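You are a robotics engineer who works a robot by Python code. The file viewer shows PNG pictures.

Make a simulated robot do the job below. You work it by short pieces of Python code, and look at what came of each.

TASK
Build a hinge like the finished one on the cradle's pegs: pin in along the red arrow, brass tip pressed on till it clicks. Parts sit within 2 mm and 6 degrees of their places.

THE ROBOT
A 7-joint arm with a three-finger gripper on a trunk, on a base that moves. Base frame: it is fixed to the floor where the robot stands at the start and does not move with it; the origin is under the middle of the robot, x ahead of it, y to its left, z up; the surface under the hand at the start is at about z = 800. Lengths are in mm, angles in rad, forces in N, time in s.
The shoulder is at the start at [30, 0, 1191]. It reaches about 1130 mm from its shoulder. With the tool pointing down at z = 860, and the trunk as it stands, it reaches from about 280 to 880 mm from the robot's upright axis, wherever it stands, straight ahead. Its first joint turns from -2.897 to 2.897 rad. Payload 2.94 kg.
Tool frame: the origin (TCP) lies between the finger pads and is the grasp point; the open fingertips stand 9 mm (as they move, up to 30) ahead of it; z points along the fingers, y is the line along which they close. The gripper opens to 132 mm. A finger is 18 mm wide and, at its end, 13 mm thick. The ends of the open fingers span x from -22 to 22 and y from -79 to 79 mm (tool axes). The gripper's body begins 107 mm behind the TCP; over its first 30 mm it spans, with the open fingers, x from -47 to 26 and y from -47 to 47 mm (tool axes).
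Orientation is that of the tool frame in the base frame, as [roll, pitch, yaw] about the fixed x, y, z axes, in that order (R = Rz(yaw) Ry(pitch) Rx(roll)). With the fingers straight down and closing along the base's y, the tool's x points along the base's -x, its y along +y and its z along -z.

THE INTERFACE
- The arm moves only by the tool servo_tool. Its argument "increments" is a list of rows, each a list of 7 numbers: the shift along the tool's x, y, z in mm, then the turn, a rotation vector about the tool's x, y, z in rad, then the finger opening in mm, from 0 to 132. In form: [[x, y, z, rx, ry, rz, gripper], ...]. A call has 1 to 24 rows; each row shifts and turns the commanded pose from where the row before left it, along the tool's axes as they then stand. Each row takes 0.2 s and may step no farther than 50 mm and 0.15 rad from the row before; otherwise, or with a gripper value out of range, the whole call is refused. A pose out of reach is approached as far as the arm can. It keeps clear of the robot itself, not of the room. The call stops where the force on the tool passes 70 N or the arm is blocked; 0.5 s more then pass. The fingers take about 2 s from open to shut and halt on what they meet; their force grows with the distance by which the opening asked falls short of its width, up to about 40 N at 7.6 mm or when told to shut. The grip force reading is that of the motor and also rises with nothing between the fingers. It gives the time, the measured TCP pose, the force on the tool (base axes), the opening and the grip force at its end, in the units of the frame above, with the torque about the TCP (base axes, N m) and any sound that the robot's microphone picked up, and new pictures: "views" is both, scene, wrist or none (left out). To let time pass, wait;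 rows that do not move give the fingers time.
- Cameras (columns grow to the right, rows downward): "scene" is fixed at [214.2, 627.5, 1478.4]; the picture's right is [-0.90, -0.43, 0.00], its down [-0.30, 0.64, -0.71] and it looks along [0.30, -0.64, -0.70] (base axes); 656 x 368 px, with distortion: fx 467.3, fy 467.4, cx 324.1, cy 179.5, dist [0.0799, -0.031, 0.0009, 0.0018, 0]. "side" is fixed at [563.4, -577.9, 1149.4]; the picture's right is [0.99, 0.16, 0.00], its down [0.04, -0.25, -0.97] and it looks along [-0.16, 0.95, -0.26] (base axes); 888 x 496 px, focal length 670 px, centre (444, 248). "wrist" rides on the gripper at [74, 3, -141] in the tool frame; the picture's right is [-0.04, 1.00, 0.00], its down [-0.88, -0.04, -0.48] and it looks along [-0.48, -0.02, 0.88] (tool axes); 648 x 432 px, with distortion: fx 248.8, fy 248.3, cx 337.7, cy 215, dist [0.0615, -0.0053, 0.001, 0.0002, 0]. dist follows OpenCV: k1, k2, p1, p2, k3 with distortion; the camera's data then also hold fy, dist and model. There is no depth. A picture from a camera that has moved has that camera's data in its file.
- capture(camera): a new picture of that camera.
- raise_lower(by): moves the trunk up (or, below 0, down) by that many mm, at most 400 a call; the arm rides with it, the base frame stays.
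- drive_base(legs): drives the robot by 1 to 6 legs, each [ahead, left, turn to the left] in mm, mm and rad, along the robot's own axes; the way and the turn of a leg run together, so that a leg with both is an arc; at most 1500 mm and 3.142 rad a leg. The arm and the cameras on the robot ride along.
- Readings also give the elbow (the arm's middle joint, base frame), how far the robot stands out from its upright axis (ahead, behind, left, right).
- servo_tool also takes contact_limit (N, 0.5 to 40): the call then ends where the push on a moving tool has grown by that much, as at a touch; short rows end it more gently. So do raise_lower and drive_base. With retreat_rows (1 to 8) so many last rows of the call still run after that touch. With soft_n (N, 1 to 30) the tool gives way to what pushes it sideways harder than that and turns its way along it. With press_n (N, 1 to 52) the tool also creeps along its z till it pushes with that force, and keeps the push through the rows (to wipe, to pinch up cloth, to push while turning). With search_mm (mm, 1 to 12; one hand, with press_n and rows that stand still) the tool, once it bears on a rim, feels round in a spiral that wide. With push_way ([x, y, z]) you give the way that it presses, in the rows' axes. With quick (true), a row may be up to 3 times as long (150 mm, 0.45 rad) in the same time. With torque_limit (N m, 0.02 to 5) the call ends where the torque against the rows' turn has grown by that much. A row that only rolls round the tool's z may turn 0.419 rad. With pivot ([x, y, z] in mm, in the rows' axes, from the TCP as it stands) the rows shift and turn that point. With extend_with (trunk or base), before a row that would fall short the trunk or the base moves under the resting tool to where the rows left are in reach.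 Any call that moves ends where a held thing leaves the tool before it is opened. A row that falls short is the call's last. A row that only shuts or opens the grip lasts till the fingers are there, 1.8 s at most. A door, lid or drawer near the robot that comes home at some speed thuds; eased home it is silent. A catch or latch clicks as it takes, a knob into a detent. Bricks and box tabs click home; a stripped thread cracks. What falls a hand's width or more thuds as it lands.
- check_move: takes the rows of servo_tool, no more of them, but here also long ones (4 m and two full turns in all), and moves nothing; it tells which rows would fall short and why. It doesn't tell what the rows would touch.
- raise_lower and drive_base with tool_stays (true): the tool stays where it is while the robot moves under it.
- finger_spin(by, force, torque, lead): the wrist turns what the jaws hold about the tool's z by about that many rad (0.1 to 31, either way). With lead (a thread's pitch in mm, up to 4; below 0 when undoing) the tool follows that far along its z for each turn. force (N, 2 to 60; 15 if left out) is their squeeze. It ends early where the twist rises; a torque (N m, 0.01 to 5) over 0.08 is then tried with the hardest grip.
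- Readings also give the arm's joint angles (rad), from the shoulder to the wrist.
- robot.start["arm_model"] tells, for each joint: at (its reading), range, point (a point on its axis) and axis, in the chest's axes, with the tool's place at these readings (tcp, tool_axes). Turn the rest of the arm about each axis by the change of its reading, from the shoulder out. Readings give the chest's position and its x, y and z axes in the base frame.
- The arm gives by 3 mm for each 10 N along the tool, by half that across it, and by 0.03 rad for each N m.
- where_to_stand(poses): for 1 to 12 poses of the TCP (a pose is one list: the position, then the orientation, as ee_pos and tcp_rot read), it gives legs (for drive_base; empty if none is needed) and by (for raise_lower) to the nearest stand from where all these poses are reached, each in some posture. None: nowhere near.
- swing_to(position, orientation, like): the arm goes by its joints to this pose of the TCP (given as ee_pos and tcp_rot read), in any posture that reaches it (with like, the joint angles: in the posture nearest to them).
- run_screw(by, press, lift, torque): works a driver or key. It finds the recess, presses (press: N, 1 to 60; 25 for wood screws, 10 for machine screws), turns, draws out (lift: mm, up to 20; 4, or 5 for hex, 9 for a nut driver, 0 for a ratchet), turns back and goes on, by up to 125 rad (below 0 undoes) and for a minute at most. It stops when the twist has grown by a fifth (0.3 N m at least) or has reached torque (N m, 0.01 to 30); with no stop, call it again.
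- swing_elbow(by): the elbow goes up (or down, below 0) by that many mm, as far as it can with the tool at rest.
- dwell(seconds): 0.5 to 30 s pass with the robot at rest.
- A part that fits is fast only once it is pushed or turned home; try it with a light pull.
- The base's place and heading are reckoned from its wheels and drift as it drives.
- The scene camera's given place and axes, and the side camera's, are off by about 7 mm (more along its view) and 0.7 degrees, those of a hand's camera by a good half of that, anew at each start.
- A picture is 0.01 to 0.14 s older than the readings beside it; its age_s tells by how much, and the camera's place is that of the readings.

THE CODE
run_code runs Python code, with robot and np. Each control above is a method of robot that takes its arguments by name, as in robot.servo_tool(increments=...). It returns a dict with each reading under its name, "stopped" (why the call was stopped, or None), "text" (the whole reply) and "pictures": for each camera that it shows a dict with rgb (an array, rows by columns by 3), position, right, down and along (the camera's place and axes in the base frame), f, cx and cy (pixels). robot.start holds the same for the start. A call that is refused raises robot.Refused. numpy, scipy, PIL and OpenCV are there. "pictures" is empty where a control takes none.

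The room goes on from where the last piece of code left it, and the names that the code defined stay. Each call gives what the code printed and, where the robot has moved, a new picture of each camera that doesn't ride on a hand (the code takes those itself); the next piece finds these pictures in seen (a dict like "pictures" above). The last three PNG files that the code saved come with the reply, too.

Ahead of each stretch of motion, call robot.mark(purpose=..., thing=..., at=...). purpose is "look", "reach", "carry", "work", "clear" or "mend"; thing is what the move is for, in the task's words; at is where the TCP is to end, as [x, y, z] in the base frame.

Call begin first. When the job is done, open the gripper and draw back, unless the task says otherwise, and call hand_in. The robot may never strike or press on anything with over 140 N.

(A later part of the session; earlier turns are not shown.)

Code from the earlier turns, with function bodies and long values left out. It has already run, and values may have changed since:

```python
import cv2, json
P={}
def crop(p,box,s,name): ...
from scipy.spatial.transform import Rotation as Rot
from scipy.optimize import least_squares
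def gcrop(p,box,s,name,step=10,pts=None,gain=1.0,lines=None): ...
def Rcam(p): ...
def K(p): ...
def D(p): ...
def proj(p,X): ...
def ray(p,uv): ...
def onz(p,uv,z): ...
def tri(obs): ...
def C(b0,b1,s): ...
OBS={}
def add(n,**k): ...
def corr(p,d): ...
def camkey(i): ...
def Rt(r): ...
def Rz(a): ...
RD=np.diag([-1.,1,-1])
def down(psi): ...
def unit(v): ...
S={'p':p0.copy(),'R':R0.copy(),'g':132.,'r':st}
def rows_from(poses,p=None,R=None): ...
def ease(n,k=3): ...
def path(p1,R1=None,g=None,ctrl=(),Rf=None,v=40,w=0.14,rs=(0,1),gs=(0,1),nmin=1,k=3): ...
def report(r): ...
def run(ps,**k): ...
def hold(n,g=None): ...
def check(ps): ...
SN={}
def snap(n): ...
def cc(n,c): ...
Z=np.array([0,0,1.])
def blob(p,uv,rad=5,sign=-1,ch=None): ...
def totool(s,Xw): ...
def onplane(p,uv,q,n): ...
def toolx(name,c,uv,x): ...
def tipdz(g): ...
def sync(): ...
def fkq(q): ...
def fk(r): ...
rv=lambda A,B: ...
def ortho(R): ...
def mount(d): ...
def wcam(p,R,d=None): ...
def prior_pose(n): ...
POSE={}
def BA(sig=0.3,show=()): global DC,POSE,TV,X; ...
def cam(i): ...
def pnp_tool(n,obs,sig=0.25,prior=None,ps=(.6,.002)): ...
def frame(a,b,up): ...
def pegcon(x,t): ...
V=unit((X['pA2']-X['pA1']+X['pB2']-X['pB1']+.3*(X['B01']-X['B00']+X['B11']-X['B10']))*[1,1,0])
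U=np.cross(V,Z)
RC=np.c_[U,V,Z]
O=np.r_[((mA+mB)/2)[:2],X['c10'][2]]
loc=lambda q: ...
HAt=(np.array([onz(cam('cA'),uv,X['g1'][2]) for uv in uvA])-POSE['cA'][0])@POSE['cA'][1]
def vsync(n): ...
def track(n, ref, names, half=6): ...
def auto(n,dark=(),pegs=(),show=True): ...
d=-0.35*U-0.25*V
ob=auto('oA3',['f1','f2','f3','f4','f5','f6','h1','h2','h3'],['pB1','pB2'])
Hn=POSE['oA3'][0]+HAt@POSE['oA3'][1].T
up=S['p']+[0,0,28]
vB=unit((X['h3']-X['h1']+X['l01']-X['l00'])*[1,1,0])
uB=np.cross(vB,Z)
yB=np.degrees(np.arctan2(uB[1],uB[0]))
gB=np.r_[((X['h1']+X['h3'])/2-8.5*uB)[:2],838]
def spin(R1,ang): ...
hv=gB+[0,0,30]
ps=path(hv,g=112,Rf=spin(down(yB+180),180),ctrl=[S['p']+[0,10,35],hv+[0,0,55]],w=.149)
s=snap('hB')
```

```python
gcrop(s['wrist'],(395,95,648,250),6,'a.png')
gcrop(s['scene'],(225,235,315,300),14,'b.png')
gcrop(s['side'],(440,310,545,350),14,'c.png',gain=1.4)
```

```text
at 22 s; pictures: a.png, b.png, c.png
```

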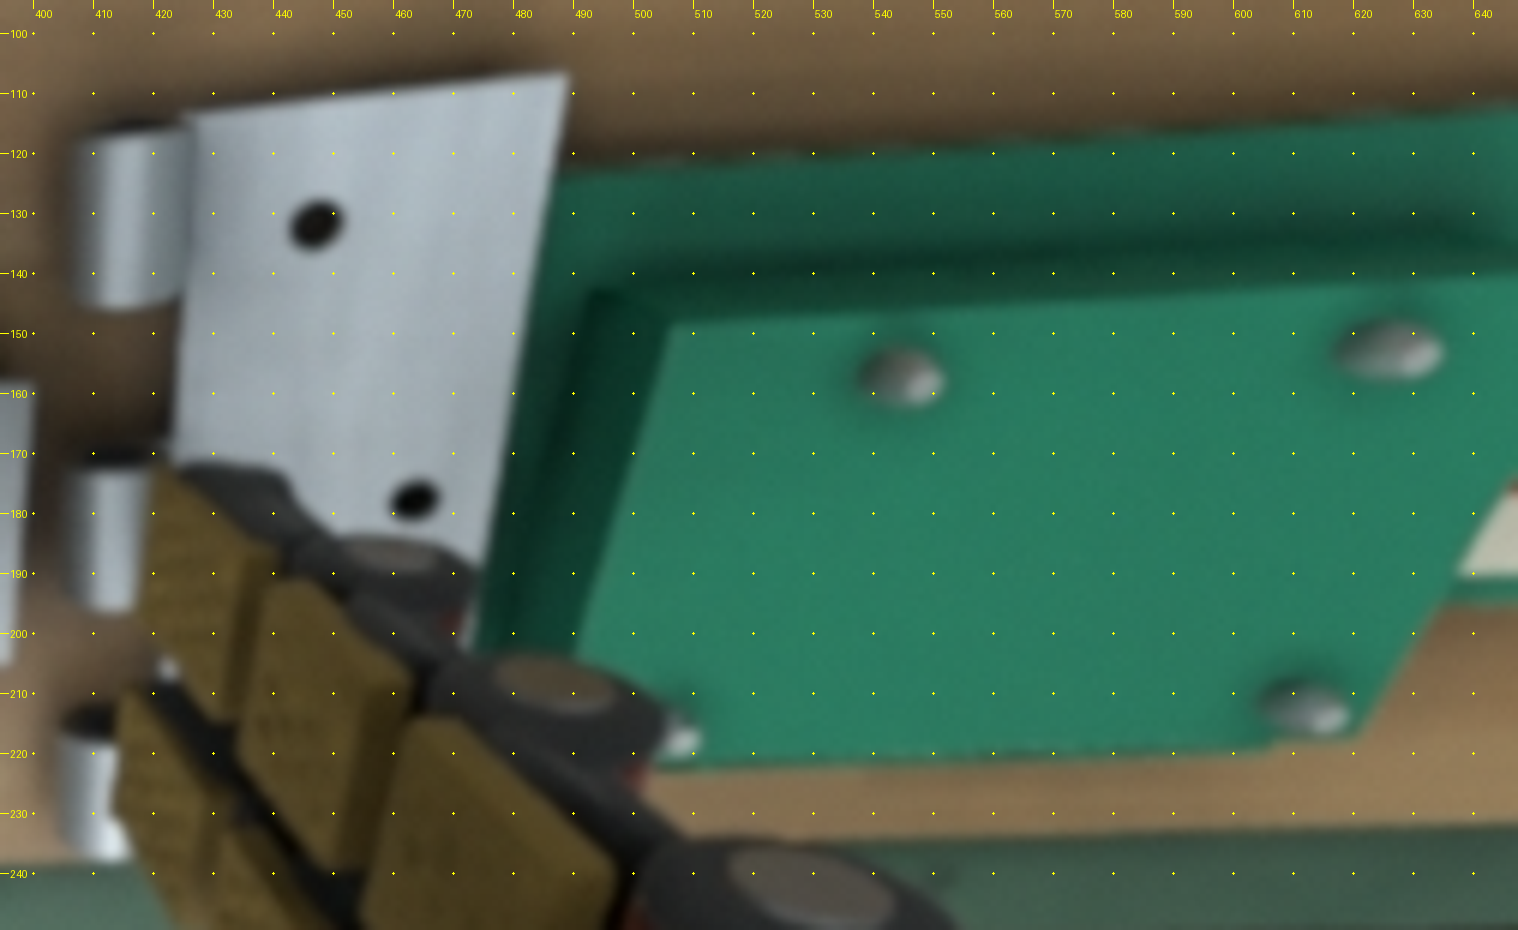

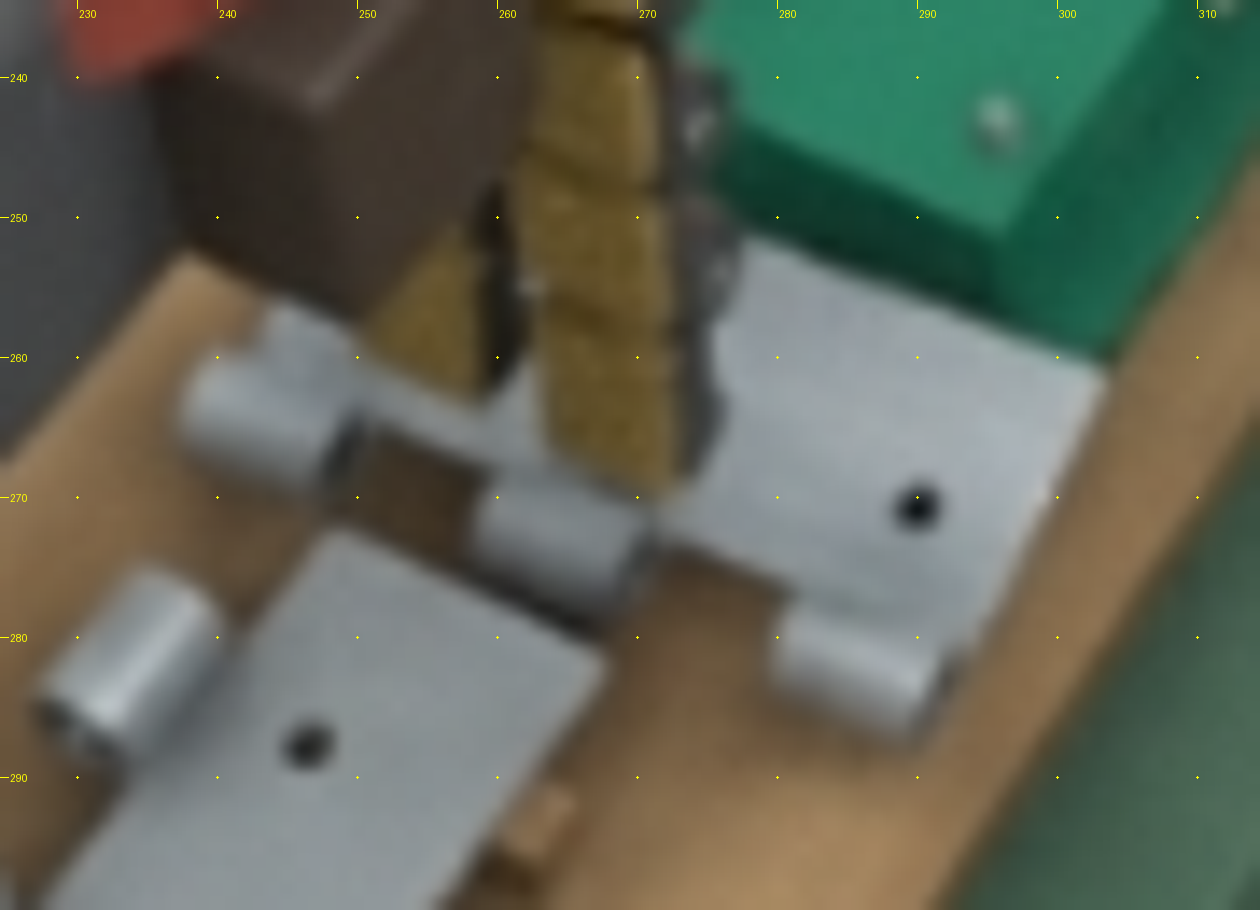

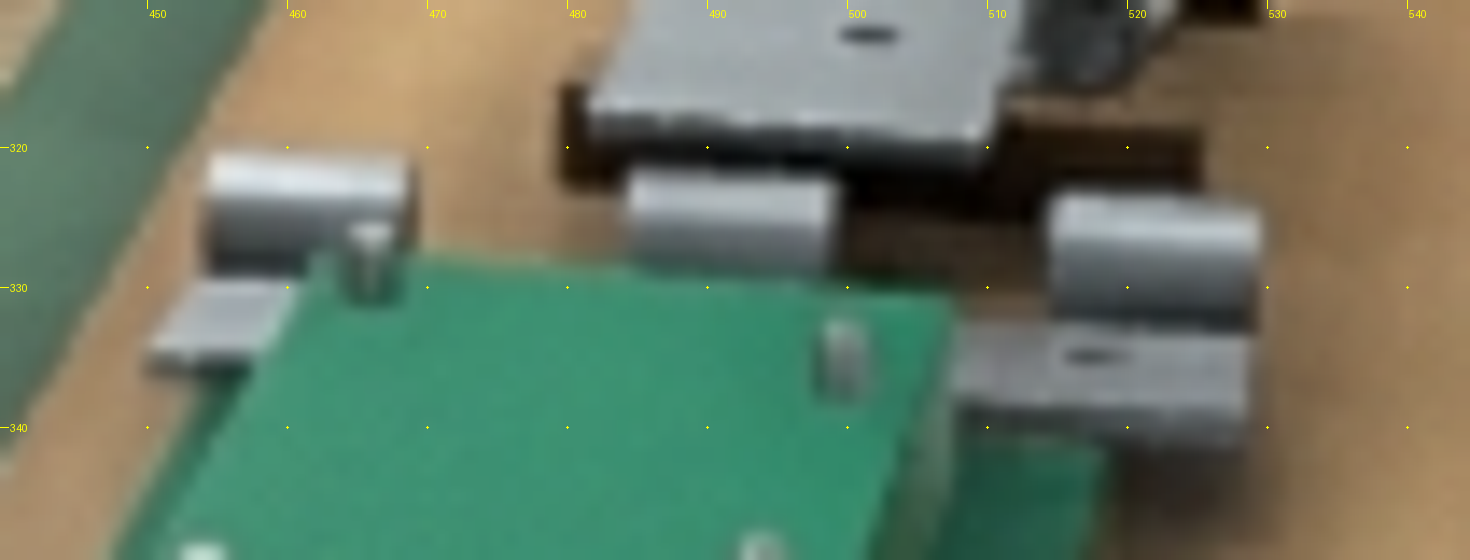

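```python
w=s['wrist']; h=C(395,95,6); h2=C(0,0,2)
for n,uv in[('h1',(730,358)),('h2',(669,396)),('h3',(606,363))]: add(n,hB=blob(w,h2(*uv),6))
for n,uv in dict(pB2=(924,386),pB1=(1421,358),pA1=(1328,717),pA2=(681,740),c11=(671,323),c00=(1358,735)).items(): add(n,hB=h(*uv))
for n,uv in dict(B01=(529,489),l11=(532,328),l01=(549,420),l00=(794,411),l10=(802,317),F01=(1190,86)).items(): add(n,hB=h2(*uv))
for n in['pA1','pA2','pB1','pB2','h1','h2','h3','c00','c11','F01']: print(n,proj(cam('hB'),X[n])[0]-OBS[n]['hB'])
print('h1 side/scene now',blob(s['side'],OBS['h1']['side'],3.5),blob(P['side'],OBS['h1']['side'],3.5),blob(s['scene'],OBS['h1']['scene'],3.5),blob(P['scene'],OBS['h1']['scene'],3.5))
BA(show=['pA1','pA2','pB1','pB2','c10','g1','h1','h2','h3','B00','tip','head'])
def upd():
    global V,U,RC,O
    V=unit((X['pA2']-X['pA1']+X['pB2']-X['pB1']+.3*(X['B01']-X['B00']+X['B11']-X['B10']))*[1,1,0]); U=np.cross(V,Z); RC=np.c_[U,V,Z]
    O=np.r_[((X['pA1']+X['pA2']+X['pB1']+X['pB2'])/4)[:2],X['c10'][2]]; print('O',O,np.degrees(np.arctan2(U[1],U[0])))
upd()
def fitbody(obs,p,R):
    g=lambda v:(p+v[:3],Rot.from_rotvec(v[3:]).as_matrix()@R)
    f=lambda v:np.concatenate([proj(c,g(v)[0]+g(v)[1]@np.array(m,float))[0]-uv for c,m,uv in obs])
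    o=least_squares(f,np.zeros(6),x_scale=[1,1,1,.01,.01,.01]); print('res',o.fun.round(1)); return g(o.x)
e=C(225,235,14); k=C(440,310,14); t=3.5
obs=[(cam('hB'),(-22,-36,t),blob(w,h(316,226),7)),(cam('hB'),(-37,0,t),h(414,500)),(cam('hB'),(-46,-50,t),h(570,72)),
(cam('scene'),(-22,36,t),e(917,508)),(cam('scene'),(-46,50,t),e(1112,368)),(cam('side'),(-22,-36,t),k(1093,356)),(cam('side'),(-46,50,t),k(143,350)),(cam('side'),(-46,-50,t),k(1248,416))]
pL,RL=fitbody(obs,np.array([490,260,810.]),Rz(90)); print(pL,Rot.from_matrix(RL).as_euler('xyz',degrees=True),loc(pL))
```

```text
pA1 [0.51 1.67]
pA2 [0.93 0.84]
pB1 [0.83 1.06]
pB2 [0.95 0.5 ]
h1 [ 1.16 -0.32]
h2 [ 0.89 -0.31]
h3 [ 0.96 -0.64]
c00 [1.31 1.59]
c11 [2.34 0.64]
F01 [0.94 1.83]
h1 side/scene now (np.float64(501.5129041466964), np.float64(312.0133305539115)) (np.float64(501.55391793047306), np.float64(312.0074783848736)) (np.float64(246.60864516250763), np.float64(287.8625088736286)) (np.float64(246.56554272164675), np.float64(287.82648693919737))
side [-1.5  -3.4   0.58] [ 0.16  0.07 -0.05]
scene [-2.73 -8.42 -5.59] [ 0.24 -0.75  0.31]
wrist [1.92 1.96 2.85] [ 0.08 -0.09  0.54]
 pose cA [571.96  19.81 833.94] minus reading [-0.04  0.51  1.04] [ 0.04 -0.07 -0.05]
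 pose gA [571.72  19.64 833.39] minus reading [-0.28  0.24 -1.51] [-0.03 -0.03  0.07]
 pose hA [574.32  17.18 882.78] minus reading [ 0.12 -0.22 -0.62] [-0.15  0.14 -0.09]
 pose hB [491.18 324.67 868.96] minus reading [-0.12 -0.33 -0.54] [-0.08  0.05 -0.16]
 pose oA [475.49 162.63 873.11] minus reading [ 0.49  0.23 -0.39] [-0.04 -0.09  0.2 ]
 pose w0 [ 451.55 -113.51 1130.8 ] minus reading [-0.25  0.69 -0.3 ] [0.02 0.06 0.06]
{'zt': 17.29, 'ch': 3.01, 'jy': 12.62, 'jz': 30.7, 'z0': 8.38} cost 93.50896313420941
pA1 [456.99 125.81 841.44] {'side': [0.1, 0.0], 'scene': [0.0, -0.1], 'w0': [0.0, -0.0], 'hA': [-0.0, 0.1], 'gA': [-0.1, -0.2], 'hB': [0.0, 0.4]}
pA2 [461.36 197.78 841.38] {'side': [0.2, -0.6], 'scene': [-0.2, -0.1], 'w0': [-0.1, 0.0], 'hA': [0.0, -0.2], 'hB': [0.1, 0.1]}
pB1 [501.73 135.16 841.51] {'side': [0.0, -0.0], 'scene': [0.3, -0.2], 'w0': [-0.1, -0.1], 'hA': [-0.0, -0.0], 'gA': [-0.2, 0.0], 'oA': [0.0, -0.1], 'hB': [-0.1, -0.1]}
pB2 [504.64 183.07 841.48] {'side': [0.1, -0.2], 'scene': [0.2, -0.1], 'w0': [0.2, 0.0], 'hA': [0.1, -0.0], 'oA': [-0.1, -0.2], 'hB': [-0.1, -0.2]}
c10 [507.14 111.18 835.05] {'side': [0.1, 0.3], 'w0': [0.1, -0.2], 'hA': [-0.1, -0.0]}
g1 [538.77  -0.12 812.68] {'side': [0.1, -0.1], 'scene': [0.1, 0.2], 'w0': [0.0, -0.0], 'hA': [-0.1, -0.1], 'gA': [0.1, 0.0]}
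h1 [497.64 300.67 824.91] {'side': [0.1, -0.1], 'scene': [0.1, -0.1], 'w0': [0.2, -0.1], 'oA': [0.0, -0.2], 'hB': [0.1, -0.2]}
h2 [484.15 325.49 824.91] {'side': [0.2, -0.2], 'scene': [0.1, -0.0], 'w0': [0.1, -0.1], 'oA': [-0.0, -0.2], 'hB': [0.0, -0.2]}
h3 [500.52 348.5  824.92] {'side': [0.1, -0.2], 'scene': [0.1, -0.0], 'w0': [0.1, -0.1], 'oA': [0.0, -0.2], 'hB': [0.0, -0.3]}
B00 [409.53 -40.66 808.89] {'side': [-0.5, -0.0], 'scene': [-0.2, -0.4], 'w0': [0.0, 0.6], 'hA': [-0.0, 0.5], 'gA': [0.0, -0.2]}
tip [578.52 289.86 815.26] {'side': [0.0, 0.1], 'scene': [-0.1, -0.1], 'w0': [0.1, -0.1]}
head [658.62 189.82 925.02] {'side': [0.0, -0.0], 'scene': [0.0, 0.0]}
O [481.18 160.45 835.05] -3.3922472623978805
res [ 0.  -0.   0.4  0.1 -0.2  0.   0.2 -0.1 -0.3  0.4  0.3  0.1  0.1 -0.  -0.2 -0.1]
[487.33 259.19 809.26] [ 0.22 11.95 91.1 ] [  0.3   98.92 -25.79]
at 22 s; pictures: none, as the robot has not moved
```

```python
_path=path
def path(p1,R1=None,g=None,g0=None,**k):
    old=S['g']
    if g0 is not None: S['g']=g0
    try: return _path(p1,R1,g,**k)
    finally: S['g']=old
def release(g):
    r=run(hold(1,g)); assert r['finger_gap']>g-3.5,'fingers not open'; return r
vsync('hB')
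Rg2=RL@RD; pg2=pL+RL@np.array([-33,0,20.7]); print(pg2)
robot.mark(purpose='mend',thing='three-knuckle hinge leaf',at=pg2.tolist())
ps=path(pg2,Rg2,110,ctrl=[S['p']+[0,-25,22],pg2+RL[:,2]*62,pg2+RL[:,2]*50],rs=(0,.72),v=14)
low=[min((p+R@np.array([x,y,20]))[2] for x in(-22,22) for y in(-68,68)) for p,R,g in ps]
for (p,R,g),l in zip(ps,low): print((p-pg2)@RL,round(l),rv(R,Rg2))
check(ps)
```

```text
[487.95 231.19 836.34]
[82.05 -4.77 52.61] 850 [ 9.41  9.24 82.08]
[76.72 -4.6  54.89] 853 [ 8.81  8.65 76.85]
[68.4  -4.27 57.45] 856 [ 7.92  7.77 69.01]
[59.87 -3.85 59.15] 858 [ 7.02  6.88 61.17]
[51.23 -3.39 60.1 ] 860 [ 6.12  6.   53.33]
[42.53 -2.88 60.31] 861 [ 5.22  5.12 45.48]
[33.87 -2.34 59.69] 862 [ 4.32  4.24 37.64]
[25.34 -1.79 58.02] 862 [ 3.42  3.35 29.8 ]
[17.23 -1.24 54.92] 861 [ 2.52  2.47 21.96]
[10.17 -0.74 49.9 ] 858 [ 1.62  1.59 14.12]
[ 5.08 -0.38 42.89] 852 [0.72 0.71 6.27]
[ 2.16 -0.16 34.7 ] 845 [0. 0. 0.]
[ 0.76 -0.06 26.11] 837 [0. 0. 0.]
[ 0.19 -0.01 17.42] 829 [0. 0. 0.]
[ 0.02 -0.    8.71] 820 [0. 0. 0.]
[ 0.  -0.   2.9] 815 [0. 0. 0.]
[0. 0. 0.] 812 [0. 0. 0.]
every row is in reach
at 22 s; pictures: scene, side
```

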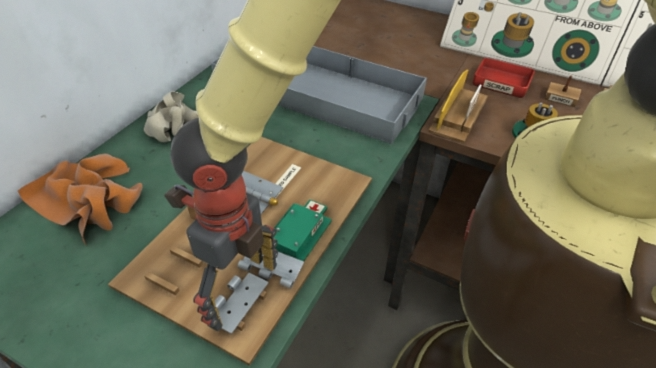

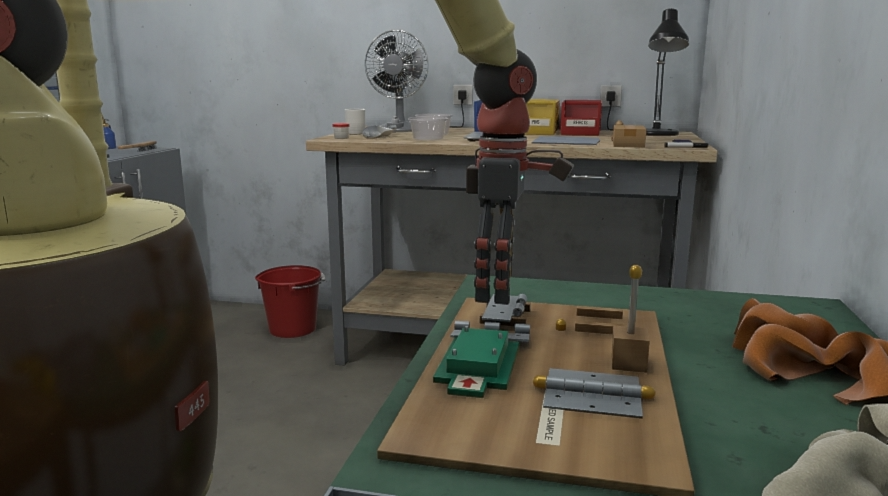

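```python
r=run(ps); s=snap('gA2')
ob=auto('gA2',['h1','h2','h3'],['pB1','pB2','pA1','pA2'])
gcrop(s['wrist'],(130,30,560,390),3,'a.png',step=50,pts=[u for _,u in ob])
print((POSE['gA2'][0]-pL)@RL)
```

```text
t 25.3 ee [486.8 230.6 834.4] ee-cmd [-1.15 -0.59 -1.94] drot(deg) [ 0.38 -0.36  0.05] F [-1.2, -0.1, -0.7] T [-0.01, 0.02, 0.02] gap 110.6 0.1 stopped None
  q [-0.557, 0.433, 0.684, 1.573, -0.325, 0.574, -0.75] ["joints allow a turn about the tool's z of: [3.84, -2.269]"]
pose gA2 [486.67 230.05 834.76] -cmd [-1.29 -1.14 -1.58] [ 0.42 -0.37  0.08] -read [-0.13 -0.55  0.36] res [ 0.   0.1  0.1  0.1 -0.   0.   0.1  0.  -0.1 -0.2  0.  -0.  -0.1  0.1]
pose gA2 [486.67 230.06 834.76] -cmd [-1.28 -1.14 -1.58] [ 0.42 -0.37  0.08] -read [-0.13 -0.54  0.36] res [ 0.   0.1  0.1  0.1 -0.   0.   0.1  0.  -0.1 -0.1  0.  -0.  -0.1  0.1]
[-33.76   1.3   18.92]
at 25 s; pictures: scene, side, a.png
```

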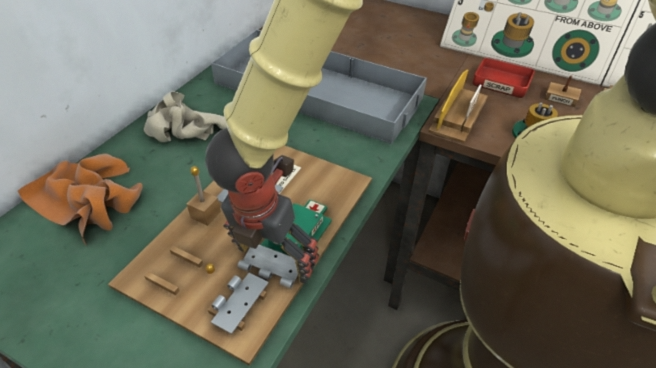

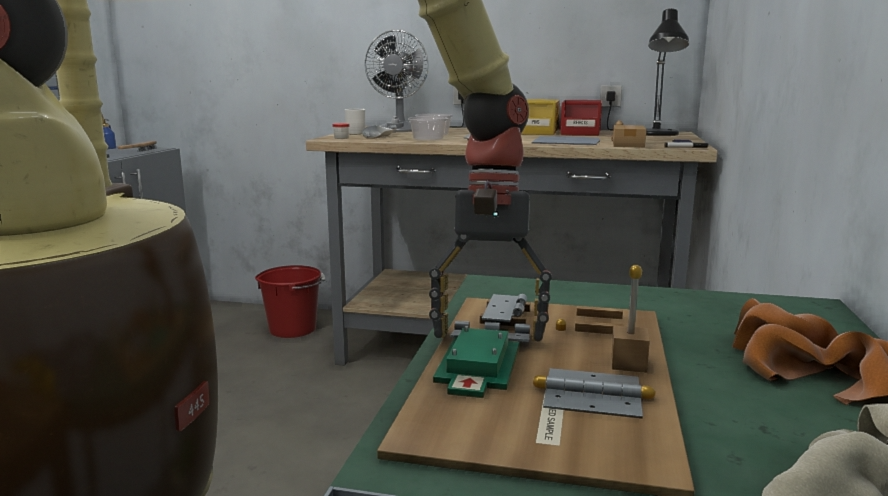

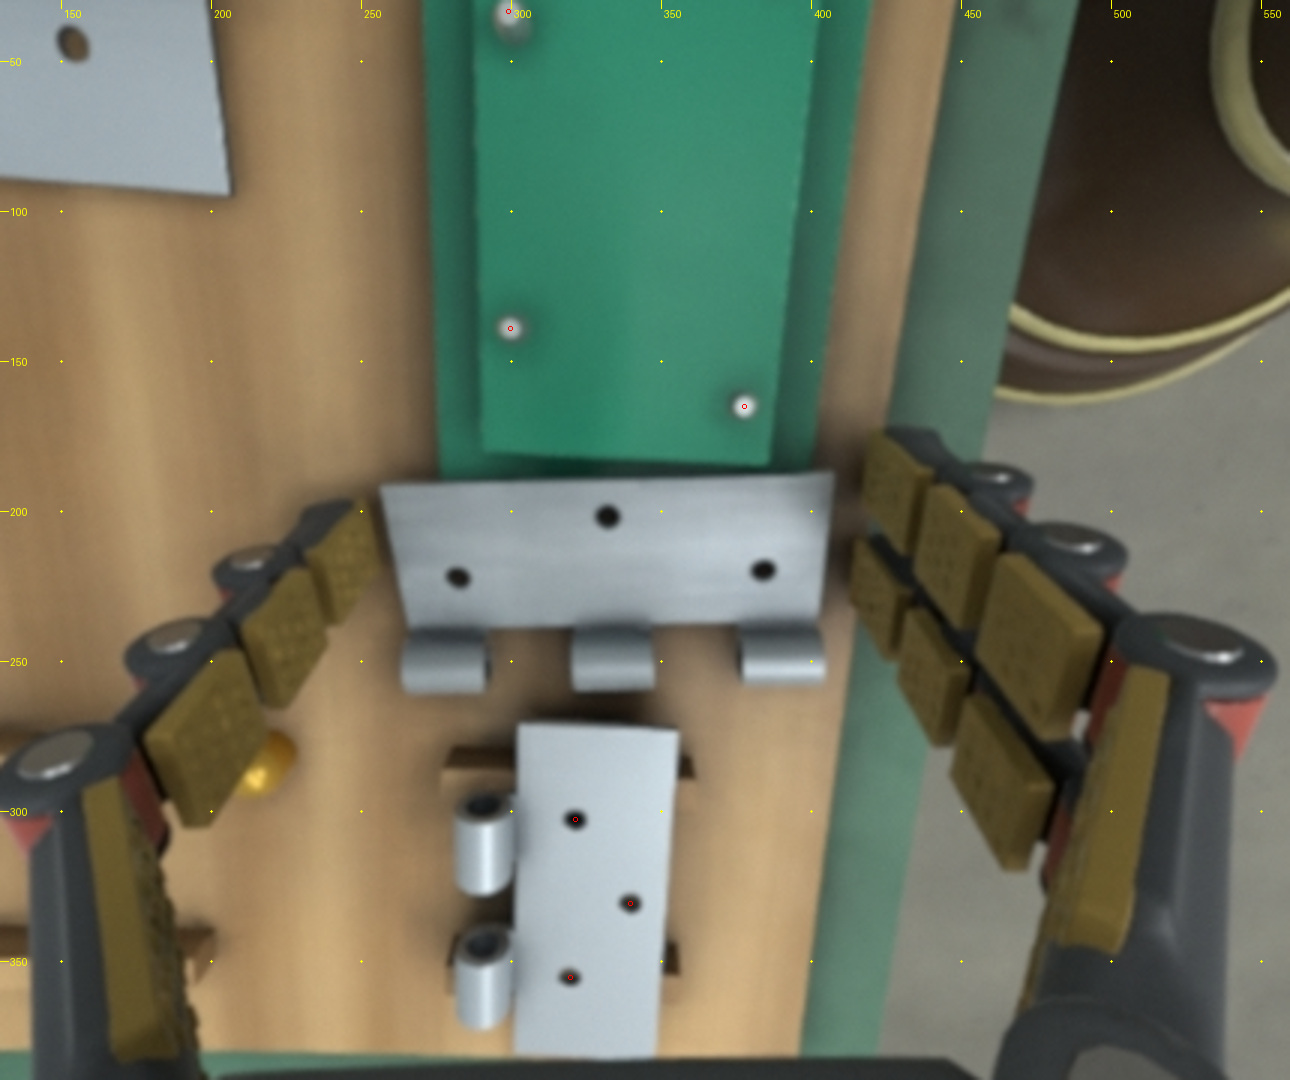

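```python
for n,uv in ob: add(n,gA2=uv)
h=C(130,30,3)
uv0=[blob(s['wrist'],h(*q),7) for q in[(763,570),(608,517),(459,577)]]
MA=np.array([(-22,36,t),(-37,0,t),(-22,-36,t)])
obs2=[(cam('gA2'),m,uv) for m,uv in zip(MA,uv0)]
pL,RL=fitbody(obs+obs2+obs2,pL,RL); print(pL,Rot.from_matrix(RL).as_euler('xyz',degrees=True))
vsync('gA2'); q=S['p']+[1.1,0.3,1.2]
r=run([(q,S['R'],103),(q,S['R'],92)]); s=snap('cA2')
ob=auto('cA2',['h1','h2','h3'],['pB1','pB2','pA1','pA2'])
uvA=[blob(s['wrist'],u,7) for u in uv0]
Hw=np.array([onplane(cam('cA2'),u,pL+RL[:,2]*t,RL[:,2]) for u in uvA]); HAt=(Hw-POSE['cA2'][0])@POSE['cA2'][1]; nAt=RL[:,2]@POSE['cA2'][1]
print(HAt,np.linalg.norm(HAt[0]-HAt[2]),nAt)
gcrop(s['wrist'],(190,130,480,320),4,'a.png')
```

```text
res [ 0.  -0.2  0.2  0.  -0.2 -0.2 -0.  -0.  -0.5  0.6  0.5 -0.2  0.2 -0.1 -0.1 -0.2  0.2 -0.   0.1 -0.1  0.1 -0.1  0.2 -0.   0.1 -0.1  0.1 -0.1]
[487.58 259.49 809.65] [ 0.13 11.53 90.95]
t 26.8 ee [489.1 231.2 836.4] ee-cmd [1.33 0.84 0.44] drot(deg) [-0.15  0.13 -0.06] F [-0.3, 0.0, -0.1] T [0.02, -0.05, 0.0] gap 100.2 39.1 stopped None
  q [-0.557, 0.436, 0.679, 1.569, -0.319, 0.581, -0.754] ["joints allow a turn about the tool's z of: [3.84, -2.269]"]
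pose cA2 [488.26 231.02 835.49] -cmd [ 0.49  0.67 -0.47] [-0.03  0.1   0.02] -read [-0.84 -0.18 -0.91] res [ 0.   0.1  0.1  0.1  0.1 -0.1  0.  -0.  -0.1 -0.3 -0.   0.2  0.1  0. ]
pose cA2 [488.2  231.03 835.51] -cmd [ 0.43  0.67 -0.45] [-0.05  0.1  -0.02] -read [-0.9  -0.17 -0.89] res [ 0.   0.1  0.1  0.1  0.1 -0.1 -0.1  0.   0.  -0.3  0.1  0.2 -0.1 -0. ]
[[-11.47  35.93  16.  ]
 [  3.78   0.12  16.15]
 [-10.94 -36.03  16.28]] 71.96293924266726 [ 0. -0. -1.]
at 27 s; pictures: scene, side, a.png
```

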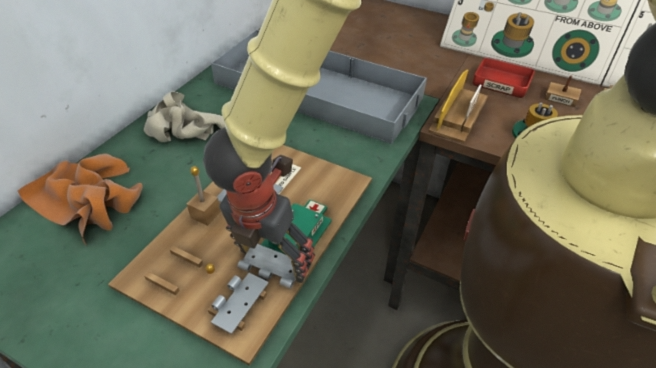

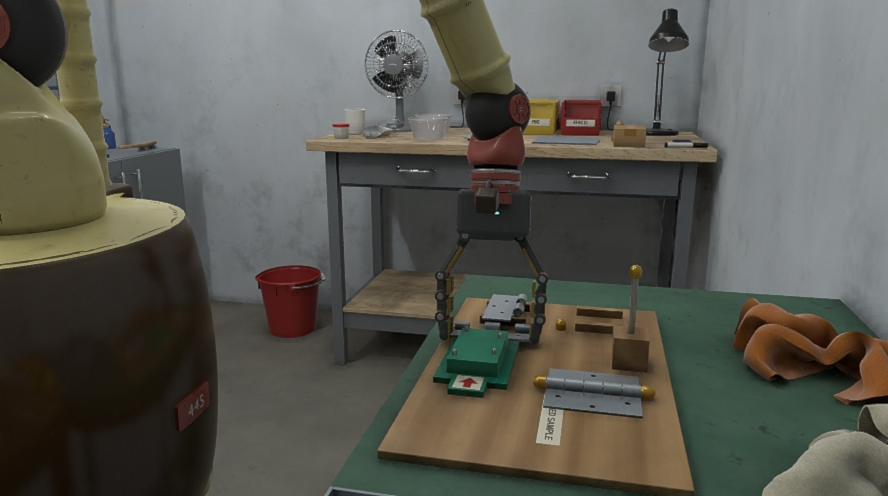

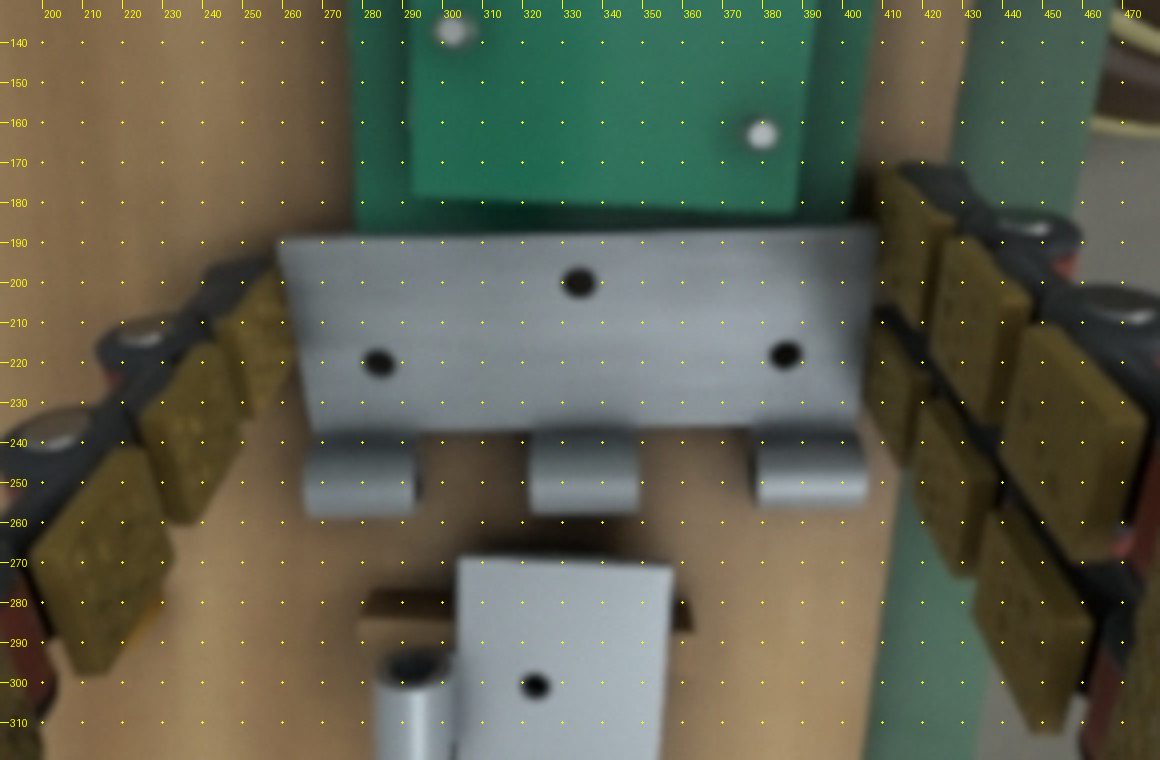

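```python
vsync('cA2')
Rg=RC@frame(HAt[2],HAt[0],nAt).T
pg=O+RC@np.array([-22.05,0,3.9])-Rg@((HAt[0]+HAt[2])/2); print(pg,rv(Rg,down(-3.4)))
robot.mark(purpose='mend',thing='three-knuckle hinge leaf',at=pg.tolist())
hv=pg+[0,0,10]
ps=path(hv,Rg,92,ctrl=[S['p']+[0,0,55],S['p']+[0,0,70],hv+[0,0,35]],rs=(.3,.93),v=16,w=.149)
for p,R,g in ps: print(p,round(min((p+R@np.array([x,y,z]))[2] for x,z in((-22,23),(22,23),(-40,20)) for y in(-60,60))))
r=run(ps); s=snap('oA4')
ob=auto('oA4',['f2','f3','f4','f5','f6'],['pB1','pB2'])
print([np.array(blob(s['wrist'],uv,7))-uv for uv in uvA])
Hn=POSE['oA4'][0]+HAt@POSE['oA4'][1].T; print(loc(Hn))
gcrop(s['wrist'],(130,100,648,390),3,'a.png',step=50,pts=[u for _,u in ob])
gcrop(s['side'],(400,290,530,400),9,'b.png',gain=1.5,pts=proj(cam('side'),Hn))
```

```text
[448.   162.45 855.09] [-0.22  0.06  0.43]
[488.2  231.03 838.07] 810
[488.19 231.02 843.19] 815
[488.13 230.91 850.86] 823
[487.95 230.6  858.53] 831
[487.52 229.88 866.15] 838
[486.68 228.44 873.64] 846
[485.17 225.86 880.69] 853
[482.77 221.77 886.69] 859
[479.56 216.3  890.95] 863
[475.89 210.04 893.4 ] 865
[472.04 203.48 894.36] 866
[468.17 196.86 894.17] 866
[464.33 190.32 893.02] 866
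[460.59 183.93 891.  ] 864
[457.   177.81 888.09] 862
[453.67 172.13 884.18] 859
[450.79 167.22 879.05] 855
[448.74 163.72 872.58] 849
[448.08 162.6  867.64] 844
[448.   162.45 865.09] 842
t 31.3 ee [448.5 162.7 866. ] ee-cmd [0.5  0.25 0.91] drot(deg) [-0.33 -0.09  0.02] F [0.1, -0.2, -0.6] T [-0.03, 0.0, 0.01] gap 100.2 38.9 stopped None
  q [-0.374, 0.185, 0.784, 1.782, -0.021, 0.389, 0.443] ["joints allow a turn about the tool's z of: [2.443, -3.316]"]
pose oA4 [448.18 162.79 865.39] -cmd [0.18 0.33 0.3 ] [-0.32 -0.12  0.03] -read [-0.32  0.09 -0.61] res [-0.  -0.   0.1  0.  -0.   0.1 -0.1  0.1  0.  -0.1  0.1 -0.2  0.   0. ]
pose oA4 [448.15 162.79 865.39] -cmd [0.16 0.34 0.3 ] [-0.32 -0.12  0.03] -read [-0.35  0.09 -0.61] res [-0.  -0.   0.1  0.  -0.   0.1 -0.1  0.1  0.  -0.1  0.1 -0.1  0.   0. ]
[array([-0.08, -0.23]), array([-0.07, -0.  ]), array([ 0.09, -0.06])]
[[-21.89  36.24  14.03]
 [-36.86   0.32  14.19]
 [-21.85 -35.72  14.43]]
at 31 s; pictures: scene, side, a.png, b.png
```

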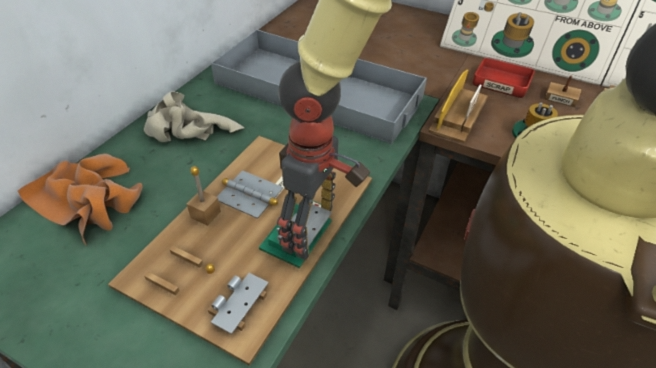

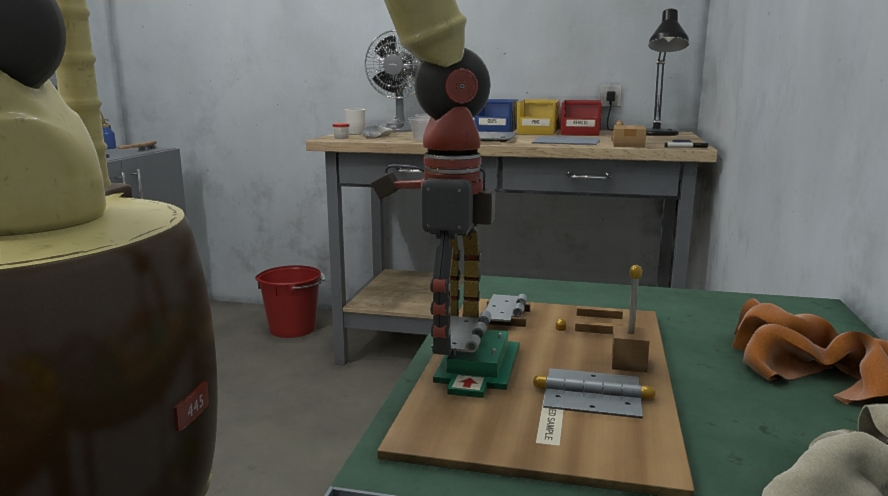

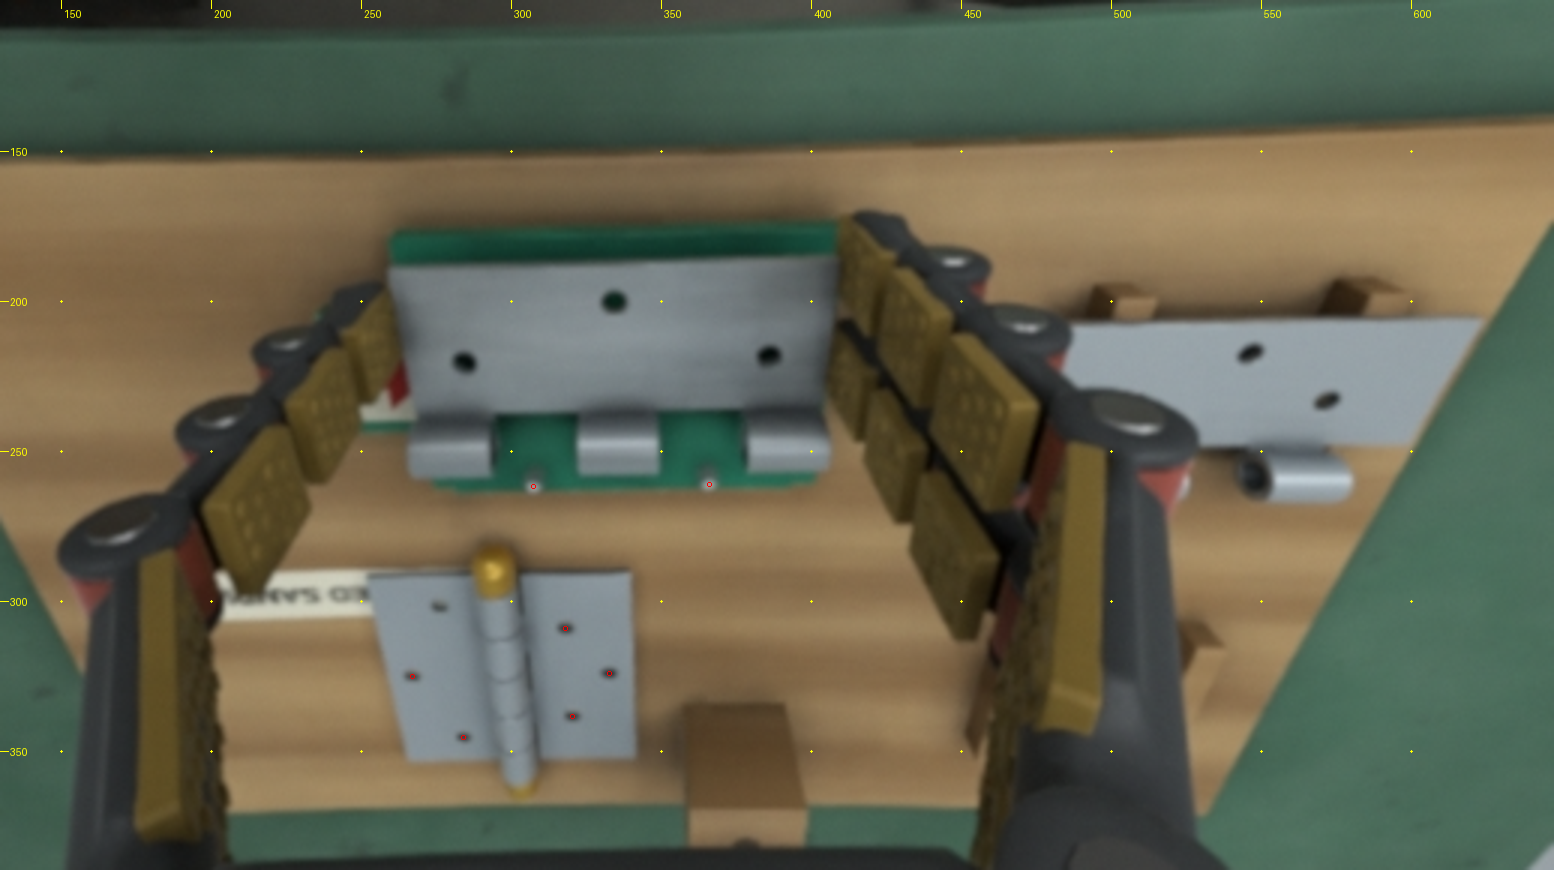

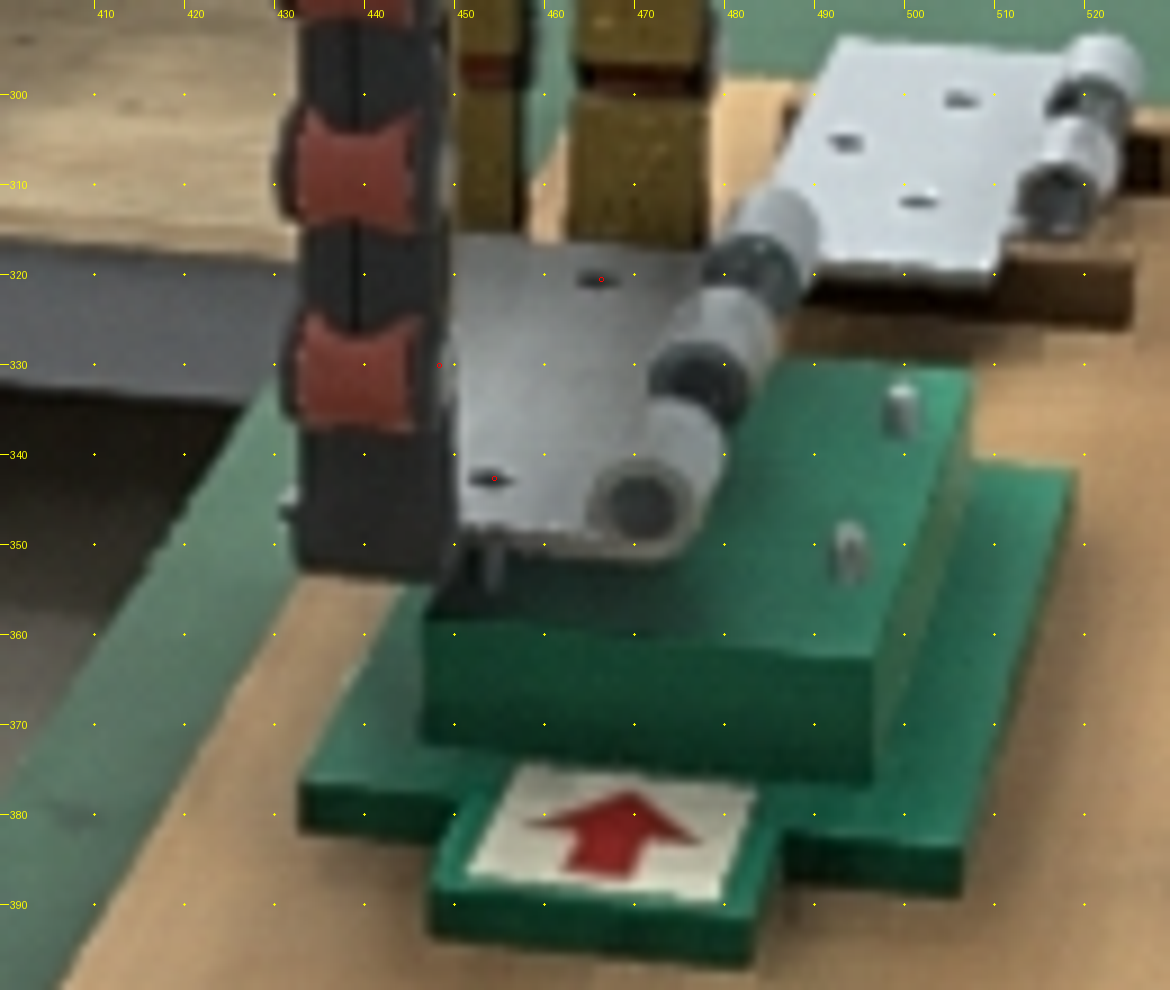

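```python
vsync('oA4')
d=-0.05*U-0.25*V
r=run(path(S['p']+d-11*Z,ctrl=[S['p']+d-1*Z],v=1.9,k=1),contact_limit=5); s=snap('oA5')
ob=auto('oA5',['f2','f3','f4','f5','f6','h2','h3'],['pB1','pB2'])
Hn=POSE['oA5'][0]+HAt@POSE['oA5'][1].T; print(loc(Hn))
gcrop(s['wrist'],(190,130,480,320),4,'a.png')
gcrop(s['side'],(400,290,530,400),8,'b.png',gain=1.5)
```

```text
t 33.4 ee [449.1 162.7 855.3] ee-cmd [1.01 0.16 0.91] drot(deg) [-0.01  0.03 -0.02] F [-0.2, -1.8, -1.0] T [-0.04, 0.02, -0.02] gap 100.2 39.0 stopped stopped in row 6: the force on the tool changed by as much as was asked; the commanded pose now lies on the row's line, as far along as the tool got
  q [-0.374, 0.204, 0.794, 1.772, -0.023, 0.37, 0.447] ["joints allow a turn about the tool's z of: [2.443, -3.316]", "stopped in row 6: the force on the tool changed by as much as was asked; the commanded pose now lies on the row's line, as far along as the tool got"]
pose oA5 [448.31 162.82 855.52] -cmd [-0.79  0.12  0.22] [ 0.12 -0.06  0.07] -read [-0.79  0.12  0.22] res [-0.  -0.   0.2 -0.  -0.   0.1 -0.1  0.  -0.  -0.   0.   0.   0.1  0.  -0.1  0.   0.  -0.1]
pose oA5 [448.3  162.81 855.51] -cmd [-0.8   0.11  0.21] [ 0.12 -0.06  0.07] -read [-0.8   0.11  0.21] res [-0.   0.   0.2 -0.  -0.   0.1 -0.1  0.  -0.  -0.   0.   0.   0.1  0.  -0.1  0.   0.  -0.2]
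[[-21.77  36.31   4.22]
 [-36.7    0.37   4.31]
 [-21.67 -35.65   4.48]]
at 33 s; pictures: scene, side, a.png, b.png
```

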